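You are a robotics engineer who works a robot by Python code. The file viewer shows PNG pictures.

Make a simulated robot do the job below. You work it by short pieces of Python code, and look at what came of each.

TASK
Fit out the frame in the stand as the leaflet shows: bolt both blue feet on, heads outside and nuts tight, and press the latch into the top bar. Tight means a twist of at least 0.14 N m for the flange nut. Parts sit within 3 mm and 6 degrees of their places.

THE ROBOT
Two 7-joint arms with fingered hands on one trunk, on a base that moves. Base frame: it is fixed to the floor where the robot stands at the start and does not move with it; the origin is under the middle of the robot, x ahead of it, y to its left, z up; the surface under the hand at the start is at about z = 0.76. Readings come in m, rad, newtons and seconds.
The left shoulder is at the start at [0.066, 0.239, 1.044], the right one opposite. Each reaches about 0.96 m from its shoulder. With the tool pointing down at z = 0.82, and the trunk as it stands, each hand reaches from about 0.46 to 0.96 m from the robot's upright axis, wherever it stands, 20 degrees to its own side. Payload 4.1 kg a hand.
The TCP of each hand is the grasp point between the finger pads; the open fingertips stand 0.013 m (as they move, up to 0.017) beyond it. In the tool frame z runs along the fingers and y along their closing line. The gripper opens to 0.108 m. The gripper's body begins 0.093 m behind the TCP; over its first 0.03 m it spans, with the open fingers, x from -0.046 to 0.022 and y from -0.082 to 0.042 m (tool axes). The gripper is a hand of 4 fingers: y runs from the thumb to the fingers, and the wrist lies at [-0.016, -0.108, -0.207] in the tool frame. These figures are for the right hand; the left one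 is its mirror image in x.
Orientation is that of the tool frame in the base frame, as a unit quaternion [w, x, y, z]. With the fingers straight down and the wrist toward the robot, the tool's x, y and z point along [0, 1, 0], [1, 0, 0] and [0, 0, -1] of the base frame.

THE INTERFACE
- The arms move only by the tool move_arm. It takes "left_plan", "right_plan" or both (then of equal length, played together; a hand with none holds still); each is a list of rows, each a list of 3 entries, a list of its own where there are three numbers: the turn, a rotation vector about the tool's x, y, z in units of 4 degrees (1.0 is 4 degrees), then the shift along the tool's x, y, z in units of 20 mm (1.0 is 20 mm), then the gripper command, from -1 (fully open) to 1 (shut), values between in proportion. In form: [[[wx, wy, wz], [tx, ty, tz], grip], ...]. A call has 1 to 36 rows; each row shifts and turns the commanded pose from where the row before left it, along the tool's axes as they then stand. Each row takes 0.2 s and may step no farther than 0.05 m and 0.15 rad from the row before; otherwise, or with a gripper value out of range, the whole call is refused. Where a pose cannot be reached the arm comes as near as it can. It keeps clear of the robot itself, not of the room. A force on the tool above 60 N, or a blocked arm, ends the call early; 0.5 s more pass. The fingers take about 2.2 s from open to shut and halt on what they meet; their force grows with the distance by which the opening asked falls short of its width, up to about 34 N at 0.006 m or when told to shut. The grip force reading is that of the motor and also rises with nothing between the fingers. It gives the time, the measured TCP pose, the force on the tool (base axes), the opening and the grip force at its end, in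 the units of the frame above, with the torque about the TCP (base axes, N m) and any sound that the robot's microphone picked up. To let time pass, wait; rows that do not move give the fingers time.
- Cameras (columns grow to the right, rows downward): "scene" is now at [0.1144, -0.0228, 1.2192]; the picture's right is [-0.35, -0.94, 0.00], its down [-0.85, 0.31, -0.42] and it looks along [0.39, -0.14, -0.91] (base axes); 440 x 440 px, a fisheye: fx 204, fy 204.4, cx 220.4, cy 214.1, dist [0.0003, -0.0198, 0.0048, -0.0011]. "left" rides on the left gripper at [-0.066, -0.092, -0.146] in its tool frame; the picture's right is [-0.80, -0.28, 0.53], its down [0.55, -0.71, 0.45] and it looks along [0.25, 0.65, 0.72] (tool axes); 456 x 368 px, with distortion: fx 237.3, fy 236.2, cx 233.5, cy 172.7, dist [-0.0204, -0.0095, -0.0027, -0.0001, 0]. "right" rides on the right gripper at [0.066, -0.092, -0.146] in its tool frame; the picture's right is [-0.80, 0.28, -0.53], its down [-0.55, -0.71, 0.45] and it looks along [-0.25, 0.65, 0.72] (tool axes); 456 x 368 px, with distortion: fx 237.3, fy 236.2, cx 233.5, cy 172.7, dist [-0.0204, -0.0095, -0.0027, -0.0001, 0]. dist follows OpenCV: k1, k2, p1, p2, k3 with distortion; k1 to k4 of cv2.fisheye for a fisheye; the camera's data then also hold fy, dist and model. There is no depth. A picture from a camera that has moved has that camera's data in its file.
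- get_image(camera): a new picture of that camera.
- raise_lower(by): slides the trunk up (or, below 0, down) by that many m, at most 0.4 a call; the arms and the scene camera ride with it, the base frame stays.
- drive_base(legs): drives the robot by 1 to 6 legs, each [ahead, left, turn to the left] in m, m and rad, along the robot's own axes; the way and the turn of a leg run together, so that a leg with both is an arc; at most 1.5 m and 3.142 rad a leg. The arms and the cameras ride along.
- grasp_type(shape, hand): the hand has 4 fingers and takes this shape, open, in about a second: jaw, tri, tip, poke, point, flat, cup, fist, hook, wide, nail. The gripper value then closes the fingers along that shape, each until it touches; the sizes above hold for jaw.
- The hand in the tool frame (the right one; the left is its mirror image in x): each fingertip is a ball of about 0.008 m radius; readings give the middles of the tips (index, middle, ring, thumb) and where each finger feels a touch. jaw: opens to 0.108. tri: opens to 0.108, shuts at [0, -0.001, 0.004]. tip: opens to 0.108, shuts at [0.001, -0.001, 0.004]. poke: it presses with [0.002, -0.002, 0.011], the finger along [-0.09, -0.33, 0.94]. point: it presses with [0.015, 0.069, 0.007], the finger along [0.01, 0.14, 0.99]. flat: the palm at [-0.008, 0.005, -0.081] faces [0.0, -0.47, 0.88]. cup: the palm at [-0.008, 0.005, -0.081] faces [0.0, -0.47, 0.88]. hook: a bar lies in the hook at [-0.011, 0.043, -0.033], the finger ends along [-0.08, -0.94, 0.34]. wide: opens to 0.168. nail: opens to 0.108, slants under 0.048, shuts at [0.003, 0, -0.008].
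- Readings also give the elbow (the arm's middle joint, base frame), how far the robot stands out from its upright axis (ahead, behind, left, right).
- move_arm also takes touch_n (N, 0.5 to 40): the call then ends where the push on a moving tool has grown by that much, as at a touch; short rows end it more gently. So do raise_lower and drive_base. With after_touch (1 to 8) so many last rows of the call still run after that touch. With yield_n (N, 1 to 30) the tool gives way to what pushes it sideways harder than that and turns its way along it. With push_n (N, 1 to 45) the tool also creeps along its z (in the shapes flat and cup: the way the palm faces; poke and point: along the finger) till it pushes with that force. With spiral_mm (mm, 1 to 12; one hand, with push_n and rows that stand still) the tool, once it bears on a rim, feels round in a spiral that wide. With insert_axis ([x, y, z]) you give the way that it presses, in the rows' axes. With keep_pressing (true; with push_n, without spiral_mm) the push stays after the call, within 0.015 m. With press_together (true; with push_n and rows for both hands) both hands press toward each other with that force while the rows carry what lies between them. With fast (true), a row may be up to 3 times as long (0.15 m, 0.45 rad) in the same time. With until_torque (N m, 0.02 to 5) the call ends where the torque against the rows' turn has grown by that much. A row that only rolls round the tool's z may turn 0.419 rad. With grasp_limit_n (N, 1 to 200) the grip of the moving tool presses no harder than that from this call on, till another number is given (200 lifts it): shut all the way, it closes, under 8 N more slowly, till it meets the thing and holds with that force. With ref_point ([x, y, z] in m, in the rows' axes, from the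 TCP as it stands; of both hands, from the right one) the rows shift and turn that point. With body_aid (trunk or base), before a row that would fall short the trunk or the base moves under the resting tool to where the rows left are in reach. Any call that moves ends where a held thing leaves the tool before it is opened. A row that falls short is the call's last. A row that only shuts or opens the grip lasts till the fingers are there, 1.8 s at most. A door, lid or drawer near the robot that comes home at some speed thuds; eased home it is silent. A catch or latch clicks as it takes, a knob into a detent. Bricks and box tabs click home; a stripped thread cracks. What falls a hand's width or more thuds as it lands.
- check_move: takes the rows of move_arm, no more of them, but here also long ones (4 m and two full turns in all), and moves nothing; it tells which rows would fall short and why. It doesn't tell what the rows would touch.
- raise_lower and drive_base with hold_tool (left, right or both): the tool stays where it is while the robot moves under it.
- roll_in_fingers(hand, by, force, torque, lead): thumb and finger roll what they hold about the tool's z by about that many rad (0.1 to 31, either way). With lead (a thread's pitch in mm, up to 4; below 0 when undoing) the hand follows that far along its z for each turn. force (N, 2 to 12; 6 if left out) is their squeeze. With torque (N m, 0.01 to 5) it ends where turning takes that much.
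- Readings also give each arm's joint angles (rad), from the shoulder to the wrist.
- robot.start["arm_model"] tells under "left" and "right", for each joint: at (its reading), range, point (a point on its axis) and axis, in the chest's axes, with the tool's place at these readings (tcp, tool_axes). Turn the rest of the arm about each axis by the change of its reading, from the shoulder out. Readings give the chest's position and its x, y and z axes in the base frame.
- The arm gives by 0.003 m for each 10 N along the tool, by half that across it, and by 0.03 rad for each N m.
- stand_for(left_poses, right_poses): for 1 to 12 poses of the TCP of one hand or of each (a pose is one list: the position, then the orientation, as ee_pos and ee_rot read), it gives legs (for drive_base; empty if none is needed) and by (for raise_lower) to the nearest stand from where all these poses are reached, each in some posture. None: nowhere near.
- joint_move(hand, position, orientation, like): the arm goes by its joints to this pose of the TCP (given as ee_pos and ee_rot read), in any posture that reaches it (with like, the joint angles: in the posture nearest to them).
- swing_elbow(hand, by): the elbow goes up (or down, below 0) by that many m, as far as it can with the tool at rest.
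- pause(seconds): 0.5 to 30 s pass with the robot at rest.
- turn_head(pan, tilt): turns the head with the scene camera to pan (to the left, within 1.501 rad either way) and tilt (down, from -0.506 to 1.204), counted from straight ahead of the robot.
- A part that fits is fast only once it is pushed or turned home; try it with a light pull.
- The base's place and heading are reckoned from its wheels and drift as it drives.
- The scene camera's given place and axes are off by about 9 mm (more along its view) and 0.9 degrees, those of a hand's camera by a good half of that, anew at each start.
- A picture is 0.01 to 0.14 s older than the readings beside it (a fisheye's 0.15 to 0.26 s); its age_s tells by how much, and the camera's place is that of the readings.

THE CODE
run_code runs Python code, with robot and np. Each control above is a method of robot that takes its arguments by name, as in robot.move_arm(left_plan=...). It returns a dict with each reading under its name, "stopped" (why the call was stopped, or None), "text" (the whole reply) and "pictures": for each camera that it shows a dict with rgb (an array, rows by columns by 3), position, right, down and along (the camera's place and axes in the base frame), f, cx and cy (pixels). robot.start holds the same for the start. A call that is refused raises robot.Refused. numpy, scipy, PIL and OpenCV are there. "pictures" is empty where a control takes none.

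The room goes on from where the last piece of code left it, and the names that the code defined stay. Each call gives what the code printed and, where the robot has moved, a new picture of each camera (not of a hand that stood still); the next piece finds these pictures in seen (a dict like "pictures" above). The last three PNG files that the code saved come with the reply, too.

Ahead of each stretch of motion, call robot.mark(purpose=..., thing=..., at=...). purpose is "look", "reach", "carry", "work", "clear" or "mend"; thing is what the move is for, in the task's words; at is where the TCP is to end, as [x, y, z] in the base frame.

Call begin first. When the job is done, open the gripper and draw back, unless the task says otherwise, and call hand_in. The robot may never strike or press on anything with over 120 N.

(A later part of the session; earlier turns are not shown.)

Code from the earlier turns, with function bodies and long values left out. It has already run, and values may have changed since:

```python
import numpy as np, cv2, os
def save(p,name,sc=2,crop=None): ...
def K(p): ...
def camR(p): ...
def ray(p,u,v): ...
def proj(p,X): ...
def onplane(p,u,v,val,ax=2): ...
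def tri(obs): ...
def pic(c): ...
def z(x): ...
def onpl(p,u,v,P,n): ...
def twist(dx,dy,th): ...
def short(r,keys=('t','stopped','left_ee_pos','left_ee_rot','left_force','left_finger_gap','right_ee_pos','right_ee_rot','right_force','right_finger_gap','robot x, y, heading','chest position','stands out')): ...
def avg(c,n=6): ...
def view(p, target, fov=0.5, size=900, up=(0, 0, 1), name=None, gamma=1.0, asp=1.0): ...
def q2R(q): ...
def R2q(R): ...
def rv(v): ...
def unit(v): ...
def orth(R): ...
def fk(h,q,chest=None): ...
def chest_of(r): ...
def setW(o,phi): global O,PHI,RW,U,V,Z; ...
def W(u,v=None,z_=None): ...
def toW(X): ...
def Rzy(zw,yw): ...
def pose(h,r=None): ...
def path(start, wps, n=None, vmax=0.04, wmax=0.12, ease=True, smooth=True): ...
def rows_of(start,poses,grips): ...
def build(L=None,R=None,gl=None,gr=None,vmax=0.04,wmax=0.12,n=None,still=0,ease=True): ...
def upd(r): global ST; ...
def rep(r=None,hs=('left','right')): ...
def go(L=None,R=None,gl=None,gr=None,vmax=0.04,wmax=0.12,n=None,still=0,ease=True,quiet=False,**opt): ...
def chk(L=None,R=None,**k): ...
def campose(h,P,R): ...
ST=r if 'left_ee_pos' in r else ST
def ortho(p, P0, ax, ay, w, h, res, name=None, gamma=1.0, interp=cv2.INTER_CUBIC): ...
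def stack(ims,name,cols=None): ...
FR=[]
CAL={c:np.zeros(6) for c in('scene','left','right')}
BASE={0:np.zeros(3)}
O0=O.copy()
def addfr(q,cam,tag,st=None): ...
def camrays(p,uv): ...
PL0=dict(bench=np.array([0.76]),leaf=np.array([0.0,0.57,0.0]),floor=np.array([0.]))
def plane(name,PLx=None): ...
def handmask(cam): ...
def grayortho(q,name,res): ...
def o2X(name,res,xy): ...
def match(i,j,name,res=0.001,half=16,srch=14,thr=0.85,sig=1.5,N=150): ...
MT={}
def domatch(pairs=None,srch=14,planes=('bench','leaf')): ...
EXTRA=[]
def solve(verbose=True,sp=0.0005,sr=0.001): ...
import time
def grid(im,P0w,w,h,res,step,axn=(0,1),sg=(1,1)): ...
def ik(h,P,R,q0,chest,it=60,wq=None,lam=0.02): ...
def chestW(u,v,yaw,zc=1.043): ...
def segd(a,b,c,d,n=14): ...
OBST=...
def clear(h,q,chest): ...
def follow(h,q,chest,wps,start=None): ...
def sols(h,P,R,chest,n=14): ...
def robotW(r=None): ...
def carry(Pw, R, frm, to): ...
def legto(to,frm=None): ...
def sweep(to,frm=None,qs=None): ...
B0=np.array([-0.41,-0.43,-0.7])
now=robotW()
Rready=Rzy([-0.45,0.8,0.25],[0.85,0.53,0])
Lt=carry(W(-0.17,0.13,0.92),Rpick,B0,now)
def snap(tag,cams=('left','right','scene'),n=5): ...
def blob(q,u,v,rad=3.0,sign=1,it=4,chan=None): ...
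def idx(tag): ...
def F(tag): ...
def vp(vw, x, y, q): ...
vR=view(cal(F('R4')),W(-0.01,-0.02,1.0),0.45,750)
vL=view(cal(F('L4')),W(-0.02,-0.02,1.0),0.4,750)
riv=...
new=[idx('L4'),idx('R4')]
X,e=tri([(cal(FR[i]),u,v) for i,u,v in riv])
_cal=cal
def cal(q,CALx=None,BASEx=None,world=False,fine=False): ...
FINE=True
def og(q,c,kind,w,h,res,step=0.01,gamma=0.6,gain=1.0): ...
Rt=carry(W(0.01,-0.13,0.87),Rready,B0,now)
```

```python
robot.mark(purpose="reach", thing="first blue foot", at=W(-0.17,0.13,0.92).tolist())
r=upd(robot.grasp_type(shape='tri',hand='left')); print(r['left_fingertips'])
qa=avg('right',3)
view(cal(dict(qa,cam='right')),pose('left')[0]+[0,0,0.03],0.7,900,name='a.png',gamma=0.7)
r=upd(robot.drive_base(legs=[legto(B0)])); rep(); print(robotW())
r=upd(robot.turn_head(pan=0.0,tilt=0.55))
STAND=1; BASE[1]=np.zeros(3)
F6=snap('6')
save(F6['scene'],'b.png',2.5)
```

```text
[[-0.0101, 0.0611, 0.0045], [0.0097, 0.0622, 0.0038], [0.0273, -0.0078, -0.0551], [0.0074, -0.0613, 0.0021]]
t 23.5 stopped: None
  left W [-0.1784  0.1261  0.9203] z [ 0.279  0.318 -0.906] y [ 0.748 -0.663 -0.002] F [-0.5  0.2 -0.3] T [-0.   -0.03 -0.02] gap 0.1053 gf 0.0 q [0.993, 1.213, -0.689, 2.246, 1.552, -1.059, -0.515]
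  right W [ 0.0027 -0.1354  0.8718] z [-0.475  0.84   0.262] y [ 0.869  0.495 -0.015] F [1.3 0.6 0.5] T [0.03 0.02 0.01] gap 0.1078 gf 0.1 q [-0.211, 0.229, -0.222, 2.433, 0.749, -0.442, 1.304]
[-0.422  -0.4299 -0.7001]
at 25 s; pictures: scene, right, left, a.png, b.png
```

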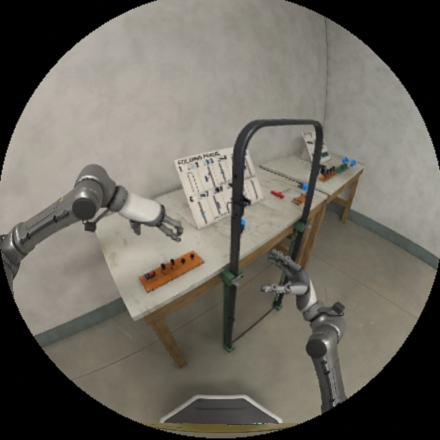

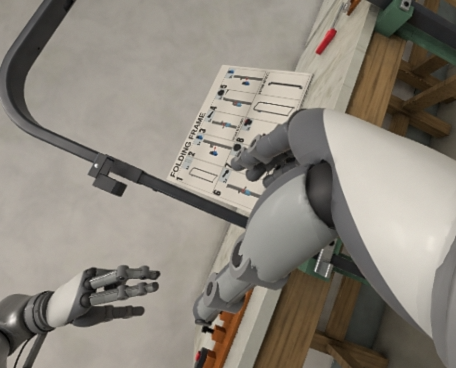

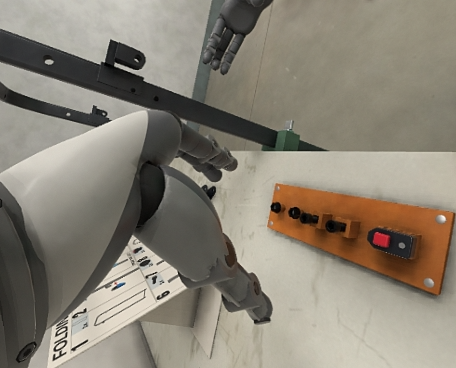

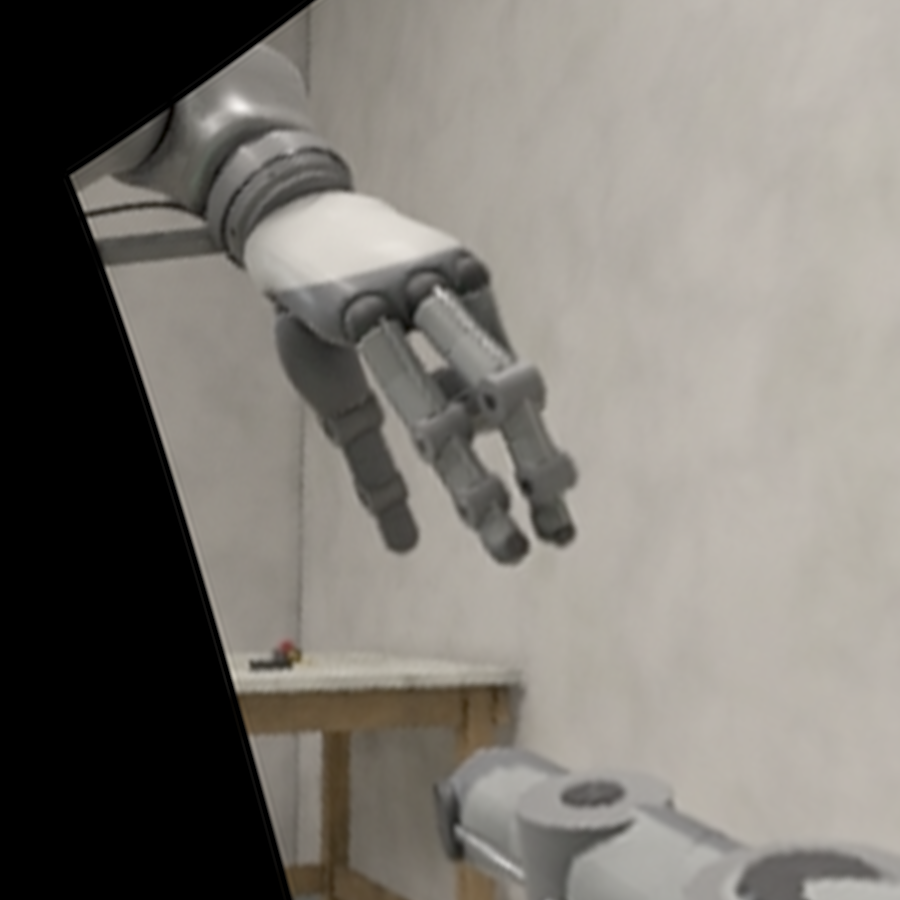

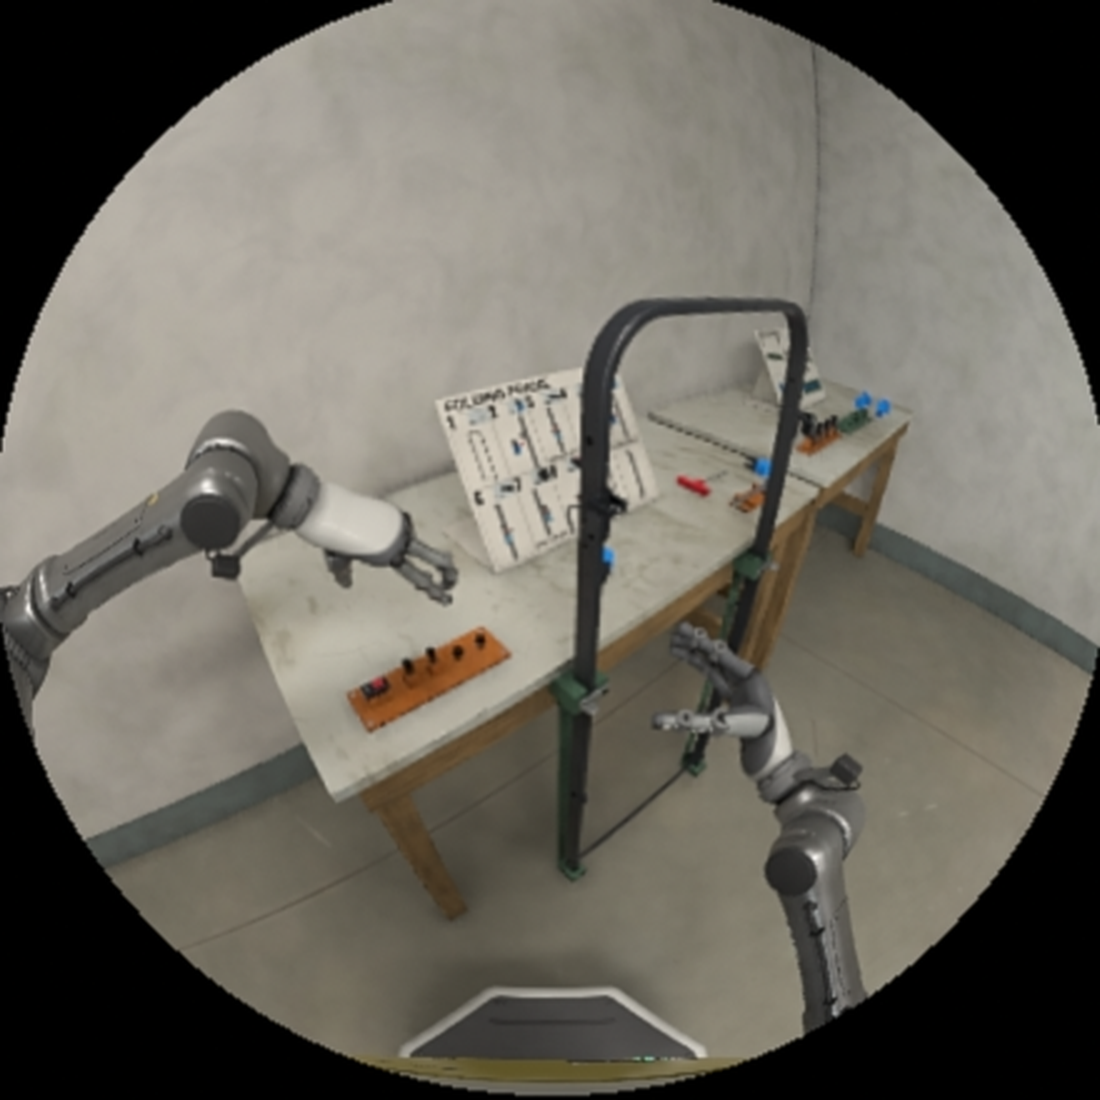

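```python
PHI0=np.radians(8.5)
def cal(q,world=False,fine=False):
    c=CAL[q['cam']]+(q['e'] if fine and 'e' in q else 0); R=camR(q); P=q['position']+R@c[:3]; R=R@rv(c[3:])
    b=BASE[q.get('stand',STAND)]; B=rv([0,0,b[2]]); P=O0+B@(P-O0)+[b[0],b[1],0]; R=B@R
    if not world:
        b=BASE[STAND]; B=rv([0,0,-b[2]]); P=O0+B@(P-O0-[b[0],b[1],0]); R=B@R
    o=dict(q); o.update(position=P,right=R[:,0],down=R[:,1],along=R[:,2]); return o
def sync():
    b=BASE[STAND]; setW(O0-rv([0,0,-b[2]])@[b[0],b[1],0],PHI0-b[2]); print('robot in W',robotW())
def og(q,c,kind,w,h,res,step=0.01,gamma=0.6,gain=1.0,fine=False):
    c=np.array(c,float); ax,ay,axn,sg={'top':(U,V,(0,1),(1,1)),'front':(U,Z,(0,2),(1,1)),'left':(-V,Z,(1,2),(-1,1)),'right':(V,Z,(1,2),(1,1))}[kind]
    return grid(gain*ortho(cal(q,fine=fine),W(c),ax,ay,w,h,res,gamma=gamma,interp=cv2.INTER_LANCZOS4),c,w,h,res,step,axn,sg)
t0=time.time()
for t in('L5','R5'): domatch([(idx(t),j) for j in range(idx(t))],srch=6)
P,ax,ay,w,h=plane('leaf')
stack([ortho(cal(F(t),world=True),P,ax,ay,w,h,0.001) for t in('R3','L6','R6','S6')],'a.png',2)
print(time.time()-t0)
stack([og(F(t),[-0.17,0.13,0.765],'top',0.26,0.12,0.0004,0.02,gamma=0.8) for t in('L3','L6','S6')],'b.png',2)
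```

```text
8.751621007919312
at 25 s; pictures: a.png, b.png
```

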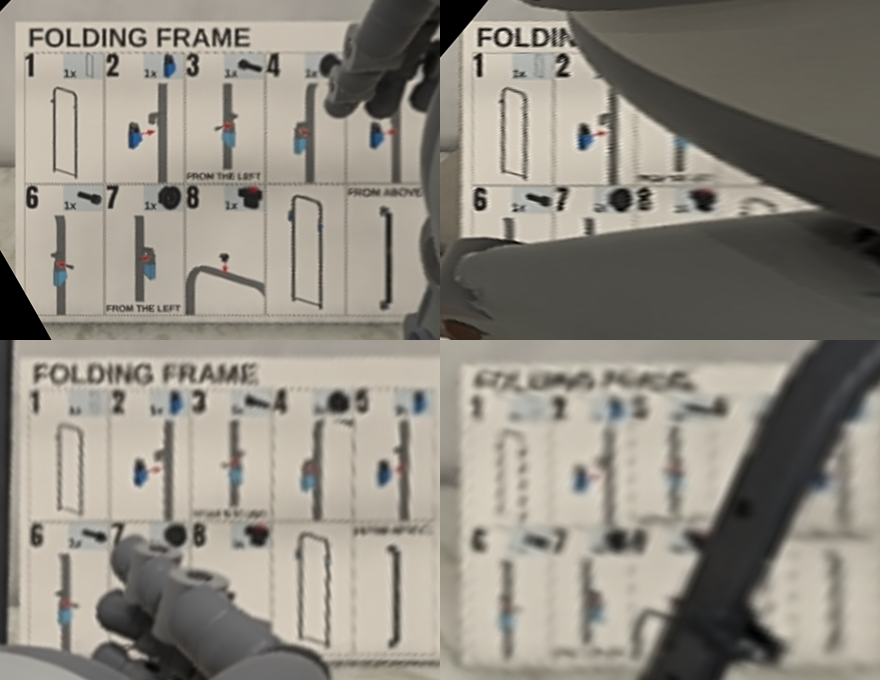

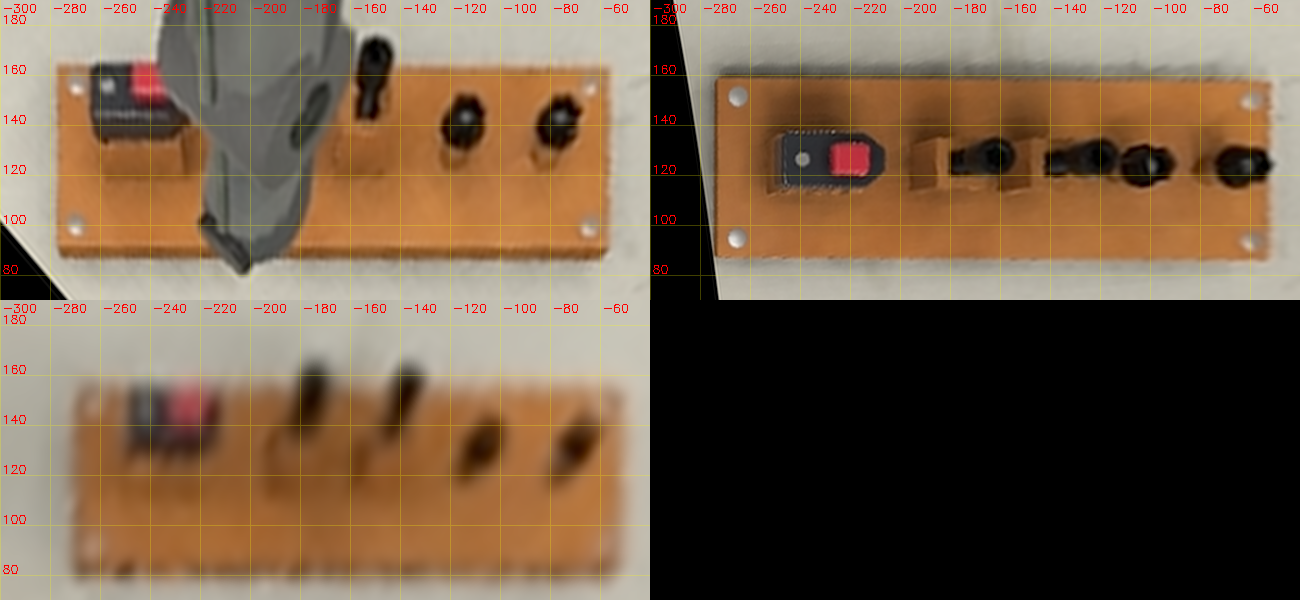

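```python
_gray=grayortho
def grayortho(q,name,res):
    key=(name,res,tuple(np.round(np.r_[CAL[q['cam']],BASE[q['stand']],PL0['bench'],PL0['leaf']],6)))
    ca=q.setdefault('_c',{})
    if key in ca: return ca[key]
    g,m=_gray(q,name,res)
    if name=='bench':
        P,ax,ay,w,h=plane(name); im=ortho(cal(q,world=True),P,ax,ay,w,h,res)
        sat=im.max(2)-im.min(2); med=np.median(g[m&(sat<40)]) if (m&(sat<40)).any() else 0
        m=m&(sat<48)&(g>0.6*med)
        nx,ny=g.shape[1],g.shape[0]; vv=0.27-(np.arange(ny)-ny/2)*res; uu=0.25+(np.arange(nx)-nx/2)*res
        m&=~((vv[:,None]>0.245)&(uu[None]>0.02)&(uu[None]<0.62)); m&=(vv[:,None]>0.045)
    for k in [k for k in ca if k[2]!=key[2]]: ca.pop(k)
    ca[key]=(g,m); return g,m
TR={'rivet':EXTRA[0]}; LM={}
def track(name,tags,Xw=None,sign=1,rad=0.004,chan=None,show=None,off=(0,0,0)):
    t=TR.setdefault(name,[])
    if Xw is None: Xw=LM[name]
    for tg in tags:
        q=F(tg); c=cal(q); X=W(np.array(Xw)+(np.array(off) if q['stand']==STAND else 0)); uv=proj(c,X); rp=max(1.5,rad/np.linalg.norm(X-c['position'])*235)
        u,v=blob(q,*uv,rp,sign,chan=chan); t[:]=[o for o in t if o[0]!=idx(tg)]; t.append((idx(tg),u,v))
        if show is not None:
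            im=cv2.getRectSubPix(q['rgb'].astype(np.float32),(21,21),(float(u),float(v))); im=cv2.resize(255*(np.clip(im,0,255)/255)**0.6,(168,168),interpolation=cv2.INTER_CUBIC)
            im=np.ascontiguousarray(np.clip(im,0,255).astype(np.uint8)); cv2.circle(im,(84,84),2,(0,255,0),-1); cv2.putText(im,name+' '+tg,(2,12),0,0.45,(255,0,0),1); show.append(im)
def lms():
    for k,t in TR.items():
        if len(t)>1:
            X,e=tri([(cal(FR[i],fine=True),u,v) for i,u,v in t]); LM[k]=toW(X)
            X2,e=tri([(cal(FR[i]),u,v) for i,u,v in t])
            print(k,LM[k],{FR[i]['tag']:tuple(map(float,x)) for (i,_,_),x in zip(t,e)})
sh=[]; off=(0.006,-0.004,0); bl=(0,0,1)
track('sFL',['L3','R4','L6'],[-0.270,0.099,0.765],chan=bl,show=sh,off=off)
track('sBL',['L3','L6'],[-0.270,0.156,0.765],chan=bl,show=sh,off=off)
track('sFR',['L3','L4','L6'],[-0.0645,0.098,0.765],chan=bl,show=sh,off=off)
track('sBR',['L3','R2','R4','L6'],[-0.065,0.155,0.765],chan=bl,show=sh,off=off)
track('holeL',['L3','L4'],[-0.0275,-0.0228,0.9947],sign=-1,rad=0.005,show=sh)
track('rivet',['R5','R6'],[-0.006,-0.0355,1.0224],show=sh,off=off)
stack(sh,'a.png',8)
stack([view(cal(F('L6')),W(-0.02,-0.02,1.0),0.4,750,gamma=0.6)['rgb'],view(cal(F('R6')),W(-0.02,-0.02,1.0),0.3,750,gamma=0.6)['rgb']],'b.png')
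```

```text
at 25 s; pictures: a.png, b.png
```

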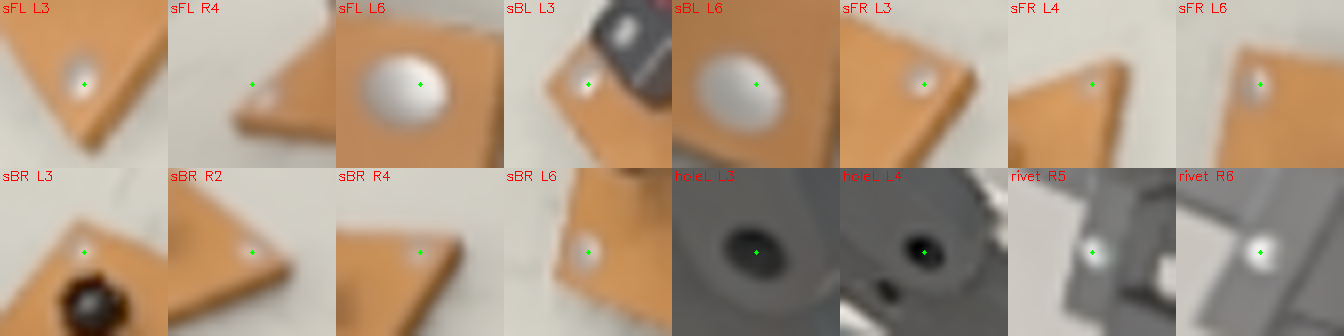

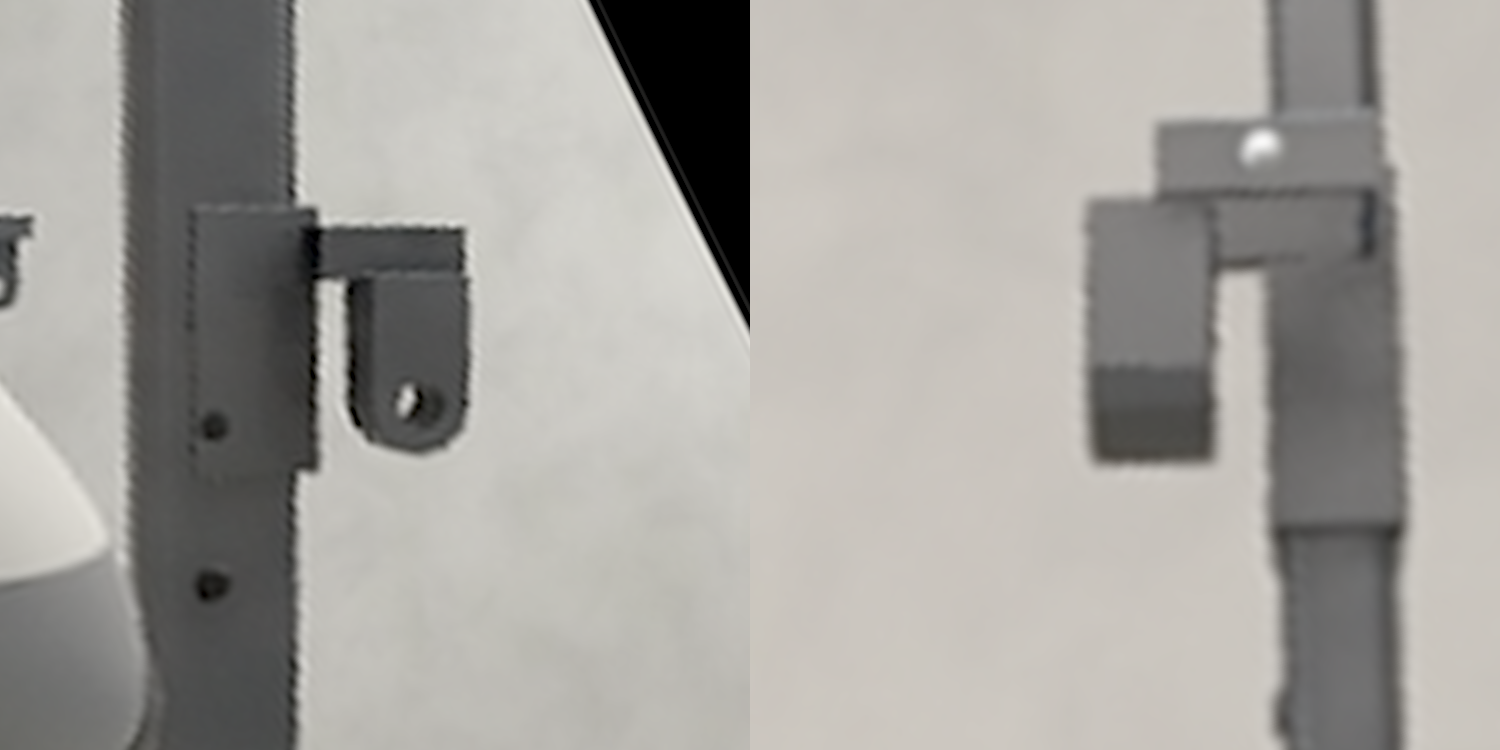

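```python
for k in('sFL','sBL','sFR','sBR'): TR.pop(k)
sh=[]; bl=(-1,0,1)
track('sFL',['L3','L6'],[-0.270,0.099,0.765],chan=bl,show=sh,off=off,rad=0.005)
track('sFR',['L3','L4','L6'],[-0.0645,0.098,0.765],chan=bl,show=sh,off=off,rad=0.004)
track('sBR',['L3','R2','L6'],[-0.065,0.155,0.765],chan=bl,show=sh,off=off,rad=0.004)
v6=view(cal(F('L6')),W(-0.02,-0.02,1.0),0.4,750)
TR['holeL'].append((idx('L6'),*vp(v6,419,402,F('L6'))))
TR['ph']=[(idx('L6'),*blob(F('L6'),*vp(v6,211,586,F('L6')),3,-1)),(idx('L4'),*blob(F('L4'),*vp(vL,310,535,F('L4')),2,-1)),(idx('L3'),*blob(F('L3'),995/3-.33,416/3-.33,3.5,-1))]
stack(sh,'a.png',8)
def resolve(verbose=False):
    EXTRA[:]=[t for t in TR.values() if len(t)>1]; solve(verbose); sync(); lms()
t0=time.time()
BASE[1]=np.array([-0.006,0.003,0.])
domatch(srch=8); print(time.time()-t0,len(MT))
resolve(); print(time.time()-t0)
```

```text
10.787677764892578 68
scene [  5.4544   7.862   -2.8711 -13.6581   0.6041   7.0263] sd [1.2 1.2 1.2 1.2 1.3 0.9]
left [-2.911  -0.5083 -6.4987  0.3812  1.0329 -3.6809] sd [0.8 0.6 0.9 0.9 1.1 0.8]
right [ 4.8176  0.9403 -4.0195 -0.3616  4.1775 -5.4207] sd [0.6 0.7 0.8 0.8 0.9 0.7]
{'bench': array([0.7588]), 'leaf': array([-0.0106,  0.5234, -0.004 ]), 'floor': array([0.])} [0.6 1.1 1.3 1.6] {0: array([0., 0., 0.]), 1: array([-0.007 ,  0.0028,  0.0014])}
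robot in W [-0.4279 -0.4268 -0.6988]
rivet [-0.0069 -0.0348  1.0233] {'R4': (-0.4, 0.8), 'L4': (-1.1, -0.2), 'L3': (0.2, 0.2), 'S3': (0.1, 0.2), 'R5': (-0.5, -0.3), 'R6': (0.9, 0.3)}
holeL [-0.0293 -0.0226  0.9955] {'L3': (0.4, -0.2), 'L4': (-0.6, -0.1), 'L6': (0.7, 0.2)}
sFL [-0.2706  0.0999  0.7663] {'L3': (-0.1, 0.4), 'L6': (-0.6, 0.1)}
sFR [-0.0641  0.0977  0.7711] {'L3': (0.4, -1.8), 'L4': (0.6, 2.7), 'L6': (-1.9, -1.0)}
sBR [-0.0654  0.1567  0.7693] {'L3': (-0.5, -0.7), 'R2': (-1.7, 1.0), 'L6': (-1.4, 1.3)}
ph [-0.0062  0.0103  0.9599] {'L6': (0.4, 0.1), 'L4': (-0.4, -0.1), 'L3': (0.4, 0.0)}
19.28951120376587
at 25 s; pictures: a.png
```

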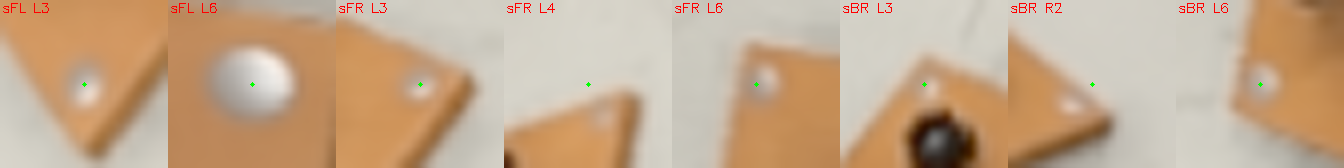

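```python
TR.pop('sFR'); TR.pop('sBR')
resolve(True)
stack([og(F(t),[0.168,0.165,0.7588+0.027],'top',0.11,0.11,0.00016,fine=True) for t in('R3','R2')],'a.png')
stack([og(F(t),[-0.17,0.128,0.80],'front',0.24,0.09,0.00017,0.01,gamma=0.7,fine=True) for t in('R4','L3')],'b.png',1)
view(cal(F('L6')),W(-0.17,0.128,0.79),0.95,1400,name='c.png',gamma=0.55,up=V,asp=0.4);
```

```text
scene [  5.4742   7.8413  -2.8615 -13.6441   0.5794   7.0365] sd [1.2 1.2 1.2 1.2 1.3 0.9]
left [-2.9048 -0.5178 -6.4962  0.3396  0.9775 -3.693 ] sd [0.8 0.6 0.9 0.9 1.1 0.8]
right [ 4.8058  0.9184 -3.9831 -0.3442  4.2086 -5.3904] sd [0.6 0.7 0.8 0.8 0.9 0.7]
{'bench': array([0.7588]), 'leaf': array([-0.0105,  0.5235, -0.004 ]), 'floor': array([0.])} [0.6 1.1 1.3 1.6] {0: array([0., 0., 0.]), 1: array([-0.0071,  0.0029,  0.0014])}
L3-R2 b n55 0.07; L3-R2 l n55 0.08; R3-R2 b n23 0.07; R3-R2 l n57 0.04; R3-L3 b n15 0.08; R3-L3 l n86 0.05; S3-R2 l n18 0.13; S3-L3 l n19 0.14; S3-R3 l n23 0.12; S2-R2 l n20 0.10; S2-L3 l n17 0.08; S2-R3 l n22 0.09; S3-R2 b n6 0.26; S3-L3 b n8 0.18; S2-R2 b n6 0.10; S2-L3 b n10 0.25; L4-R2 b n28 0.12; L4-R2 l n17 0.10; L4-L3 b n61 0.11; L4-L3 l n14 0.11; L4-R3 b n10 0.12; L4-R3 l n8 0.08; L4-S3 b n13 0.24; L4-S2 b n14 0.22; R4-R2 l n9 0.05; R4-L3 l n10 0.08; R4-R3 l n7 0.11; R4-S2 b n6 0.21; R4-L4 l n5 0.05; L5-S2 b n4 0.24; L5-L4 b n7 0.17; L5-R4 b n4 0.14; R5-R2 b n3 0.09; R5-R2 l n15 0.08; R5-L3 l n25 0.07; R5-R3 l n26 0.05; R5-R4 l n3 0.09; L5-L3 b n3 0.17; L6-L3 l n4 0.05; L6-R3 l n4 0.06; L6-R5 l n3 0.10; R6-R2 l n44 0.06; R6-L3 b n16 0.16; R6-L3 l n55 0.07; R6-R3 l n54 0.05; R6-S3 b n7 0.13; R6-S3 l n11 0.12; R6-S2 b n7 0.16; R6-S2 l n14 0.10; R6-L4 b n26 0.14; R6-L4 l n15 0.12; R6-R4 l n22 0.06; R6-R5 l n9 0.05; R6-L6 l n4 0.06; S6-R2 b n7 0.17; S6-R2 l n6 0.05; S6-L3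 b n18 0.24; S6-L3 l n18 0.09; S6-R3 l n18 0.08; S6-S3 b n17 0.18; S6-S3 l n15 0.14; S6-S2 b n24 0.22; S6-S2 l n17 0.12; S6-L4 b n24 0.22; S6-L5 b n6 0.19; S6-R5 l n4 0.14; S6-R6 b n7 0.28; S6-R6 l n11 0.12; x0 [0.28 0.37 0.02 0.14 0.11 0.31]; x1 [0.22 0.06 0.23]; x2 [0.26 0.42]; x3 [0.05 0.03 0.03]
frame errors (mm,mrad) {'R2': (np.float64(0.2), np.float64(0.7)), 'L3': (np.float64(0.8), np.float64(1.1)), 'R3': (np.float64(0.5), np.float64(0.7)), 'S3': (np.float64(0.4), np.float64(1.0)), 'L2': (np.float64(0.0), np.float64(0.0)), 'S2': (np.float64(0.5), np.float64(1.6)), 'L4': (np.float64(1.3), np.float64(0.4)), 'R4': (np.float64(0.4), np.float64(0.8)), 'L5': (np.float64(0.5), np.float64(1.3)), 'R5': (np.float64(0.5), np.float64(1.1)), 'L6': (np.float64(0.5), np.float64(0.5)), 'R6': (np.float64(0.5), np.float64(1.4)), 'S6': (np.float64(0.8), np.float64(1.2))}
robot in W [-0.428  -0.4268 -0.6987]
rivet [-0.0069 -0.0348  1.0234] {'R4': (-0.4, 0.8), 'L4': (-1.1, -0.2), 'L3': (0.2, 0.2), 'S3': (0.1, 0.2), 'R5': (-0.5, -0.3), 'R6': (0.9, 0.3)}
holeL [-0.0293 -0.0226  0.9955] {'L3': (0.4, -0.2), 'L4': (-0.6, -0.1), 'L6': (0.7, 0.2)}
sFL [-0.2706  0.0999  0.7663] {'L3': (-0.1, 0.4), 'L6': (-0.7, 0.1)}
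ph [-0.0062  0.0104  0.9599] {'L6': (0.4, 0.1), 'L4': (-0.4, -0.1), 'L3': (0.4, 0.0)}
at 25 s; pictures: a.png, b.png, c.png
```

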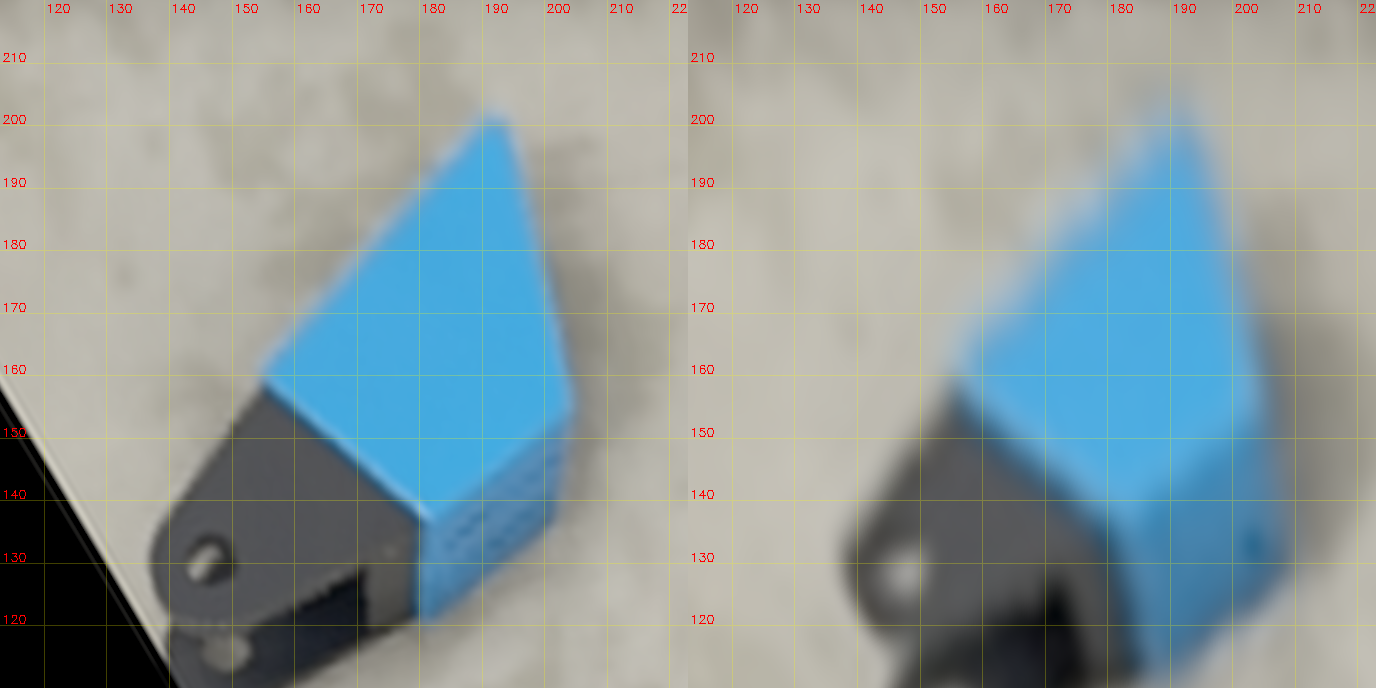

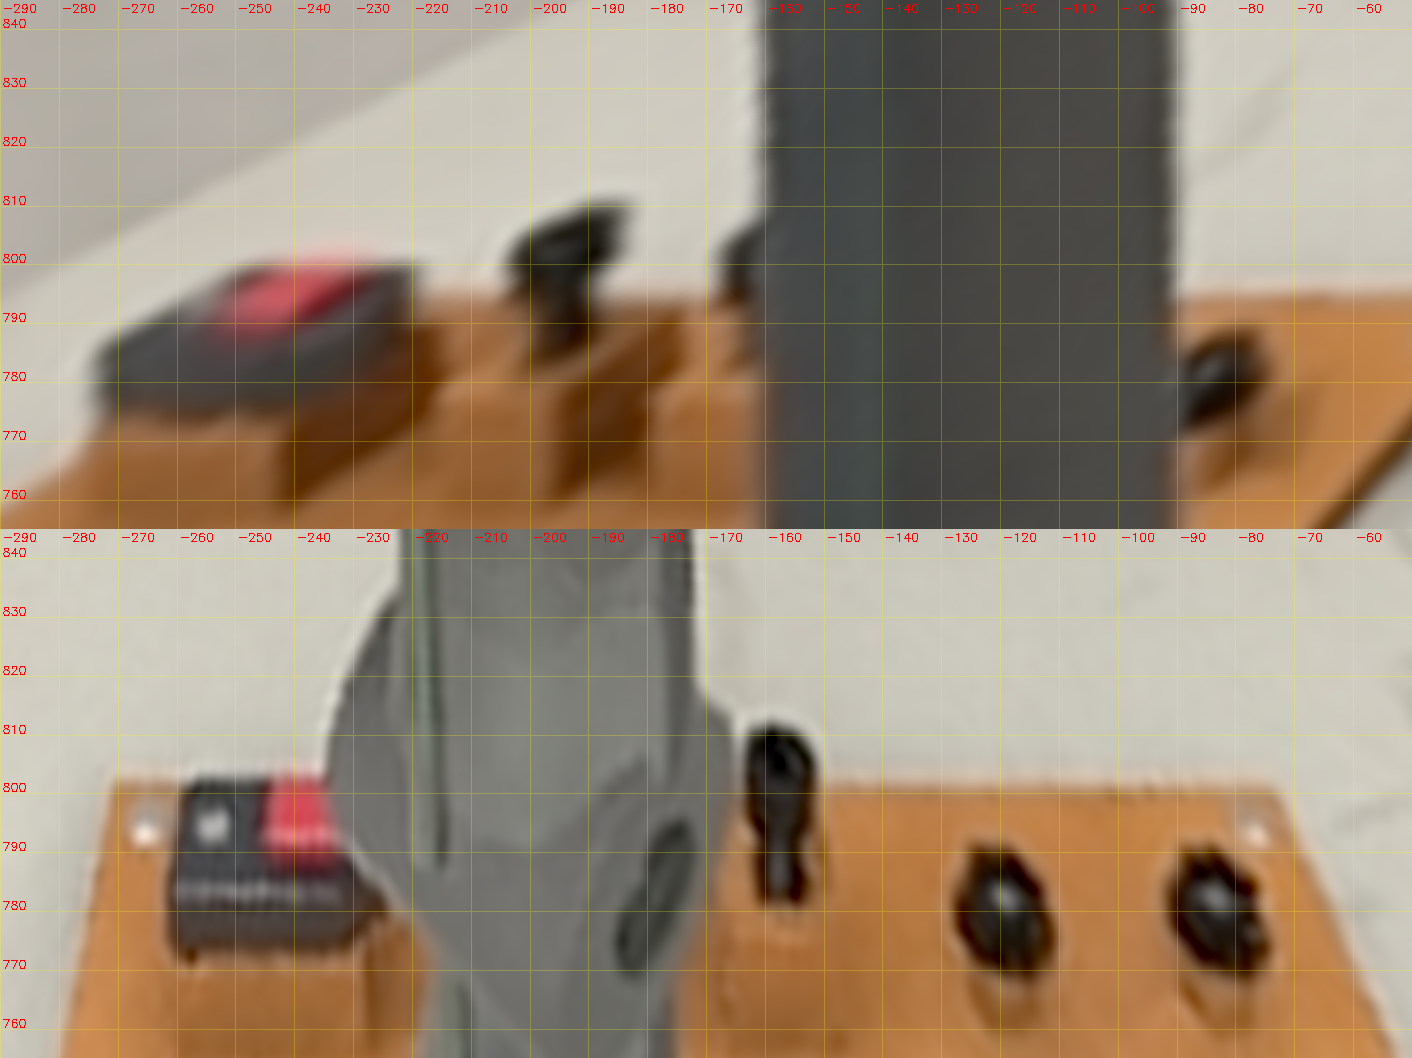

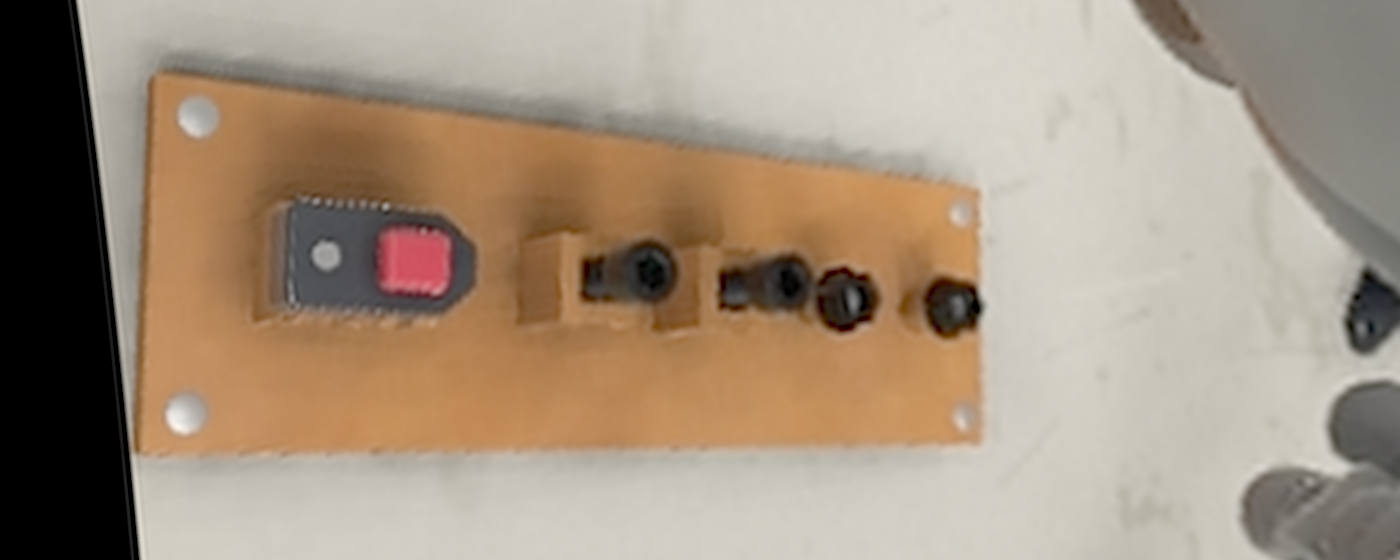

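```python
OBST.update({'postL':([0.001,0.01,0.1],[0.001,0.01,1.16],0.014)})
BZ=0.7588
fa=np.array([0.64,0.768,0]); fc=np.array([0.768,-0.64,0]); fh=np.array([0.1465,0.1303,0])
a2=np.radians(3); cy=fc*np.cos(a2)-fa*np.sin(a2); cx=fa*np.cos(a2)+fc*np.sin(a2)
tl=np.radians(25); Rpick=Rzy(cx*np.sin(tl)+[0,0,-np.cos(tl)],cy)
Ppick=fh+fa*0.0415+fc*0.0075+[0,0,BZ+0.0185]
zt=RW.T@Rpick[:,2]; print(Ppick,zt)
def G(gap): return float(np.clip(1-2*gap/0.108,-1,1))
wp=[(W(0.04,0.145,0.875),Rpick),(W(Ppick-zt*0.05),Rpick)]
chk(L=wp+[(W(Ppick),Rpick)])
for x in follow('left',ST['left_joint angles'],chest_of(ST),wp+[(W(Ppick),Rpick)]): print(x)
```

```text
[0.1788 0.1574 0.7773] [ 0.2871  0.31   -0.9064]
12 rows: every row is in reach
(array([ 1.24,  0.65, -0.92,  1.6 ,  1.38, -1.06, -0.65]), np.float64(0.0), (np.float64(0.053), 'wr-postL'), (array([-0.42,  0.15,  0.99]), array([-0.09,  0.17,  1.07])))
(array([ 1.37,  0.29, -0.97,  0.99,  1.43, -0.96, -0.93]), np.float64(0.0), (np.float64(0.053), 'wr-postL'), (array([-0.3 ,  0.07,  0.99]), array([0.04, 0.16, 1.02])))
(array([ 1.38,  0.17, -0.95,  0.71,  1.49, -0.92, -1.14]), np.float64(0.0), (np.float64(0.062), 'wr-bench'), (array([-0.27,  0.04,  0.99]), array([0.05, 0.18, 0.97])))
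at 25 s; pictures: scene
```

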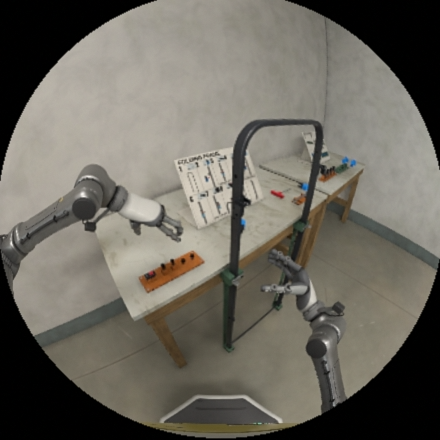

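```python
robot.mark(purpose="reach", thing="first blue foot", at=W(Ppick).tolist())
go(L=wp,gl=G(0.064),vmax=0.035)
print(ST['left_fingertips'],clear('left',ST['left_joint angles'],chest_of(ST)))
F7=snap('7')
def overlay(q,target,pts=(),lines=(),fov=0.4,size=700,gamma=0.7,up=(0,0,1),fine=False,gain=1.0):
    vw=view(cal(q,fine=fine),target,fov,size,up=up,gamma=gamma); im=np.ascontiguousarray(np.clip(vw['rgb']*gain,0,255).astype(np.uint8))
    for X,rad in pts:
        u,v=proj(vw,X); cv2.circle(im,(int(round(u*16)),int(round(v*16))),int(16*max(1.5,rad/np.linalg.norm(X-vw['position'])*vw['f'])),(255,255,0),1,cv2.LINE_AA,4)
    for ln in lines:
        cv2.polylines(im,[np.round(proj(vw,ln)*16).astype(np.int32)],False,(0,255,0),1,cv2.LINE_AA,4)
    return im
def tips(h,r=None):
    r=r or ST; P,R=pose(h,r); return np.array(r[h+'_fingertips'])@R.T+P
outl=np.array([[27.5,-11.8],[83.8,-10.6],[56.2,28.9],[27.9,23.0],[27.5,-11.8]])/1000
ol=W(fh+outl[:,:1]*fa+outl[:,1:]*fc+[0,0,BZ+0.027])
fin=[(x+zt@RW.T*0.05,0.008) for x in tips('left')[[0,1,3]]]
stack([overlay(F7['left'],W(Ppick),[(x,0.008) for x in tips('left')]+[(W(fh+[0,0,BZ+0.027]),0.004)],[ol],0.7),overlay(F7['scene'],W(Ppick),[(x,0.008) for x in tips('left')],[ol],0.3)],'a.png')
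```

```text
t 28.3 stopped: None
  left W [0.1638 0.142  0.8235] z [ 0.283  0.312 -0.907] y [ 0.736 -0.677 -0.002] F [ 0.2 -0.7  0.1] T [-0.01 -0.04  0.  ] gap 0.0643 gf 0.0 q [1.36, 0.304, -0.955, 1.031, 1.4, -0.977, -0.897]
  * left joints allow a turn about the tool's z of [0.349, -2.793]
[[-0.0084, 0.0387, 0.0036], [0.0099, 0.0401, 0.0037], [0.0269, -0.0074, -0.0596], [0.0042, -0.0408, 0.0029]] (np.float64(0.074), 'fore-postL', array([-0.3 ,  0.08,  0.99]), array([0.03, 0.16, 1.02]))
at 28 s; pictures: scene, left, a.png
```

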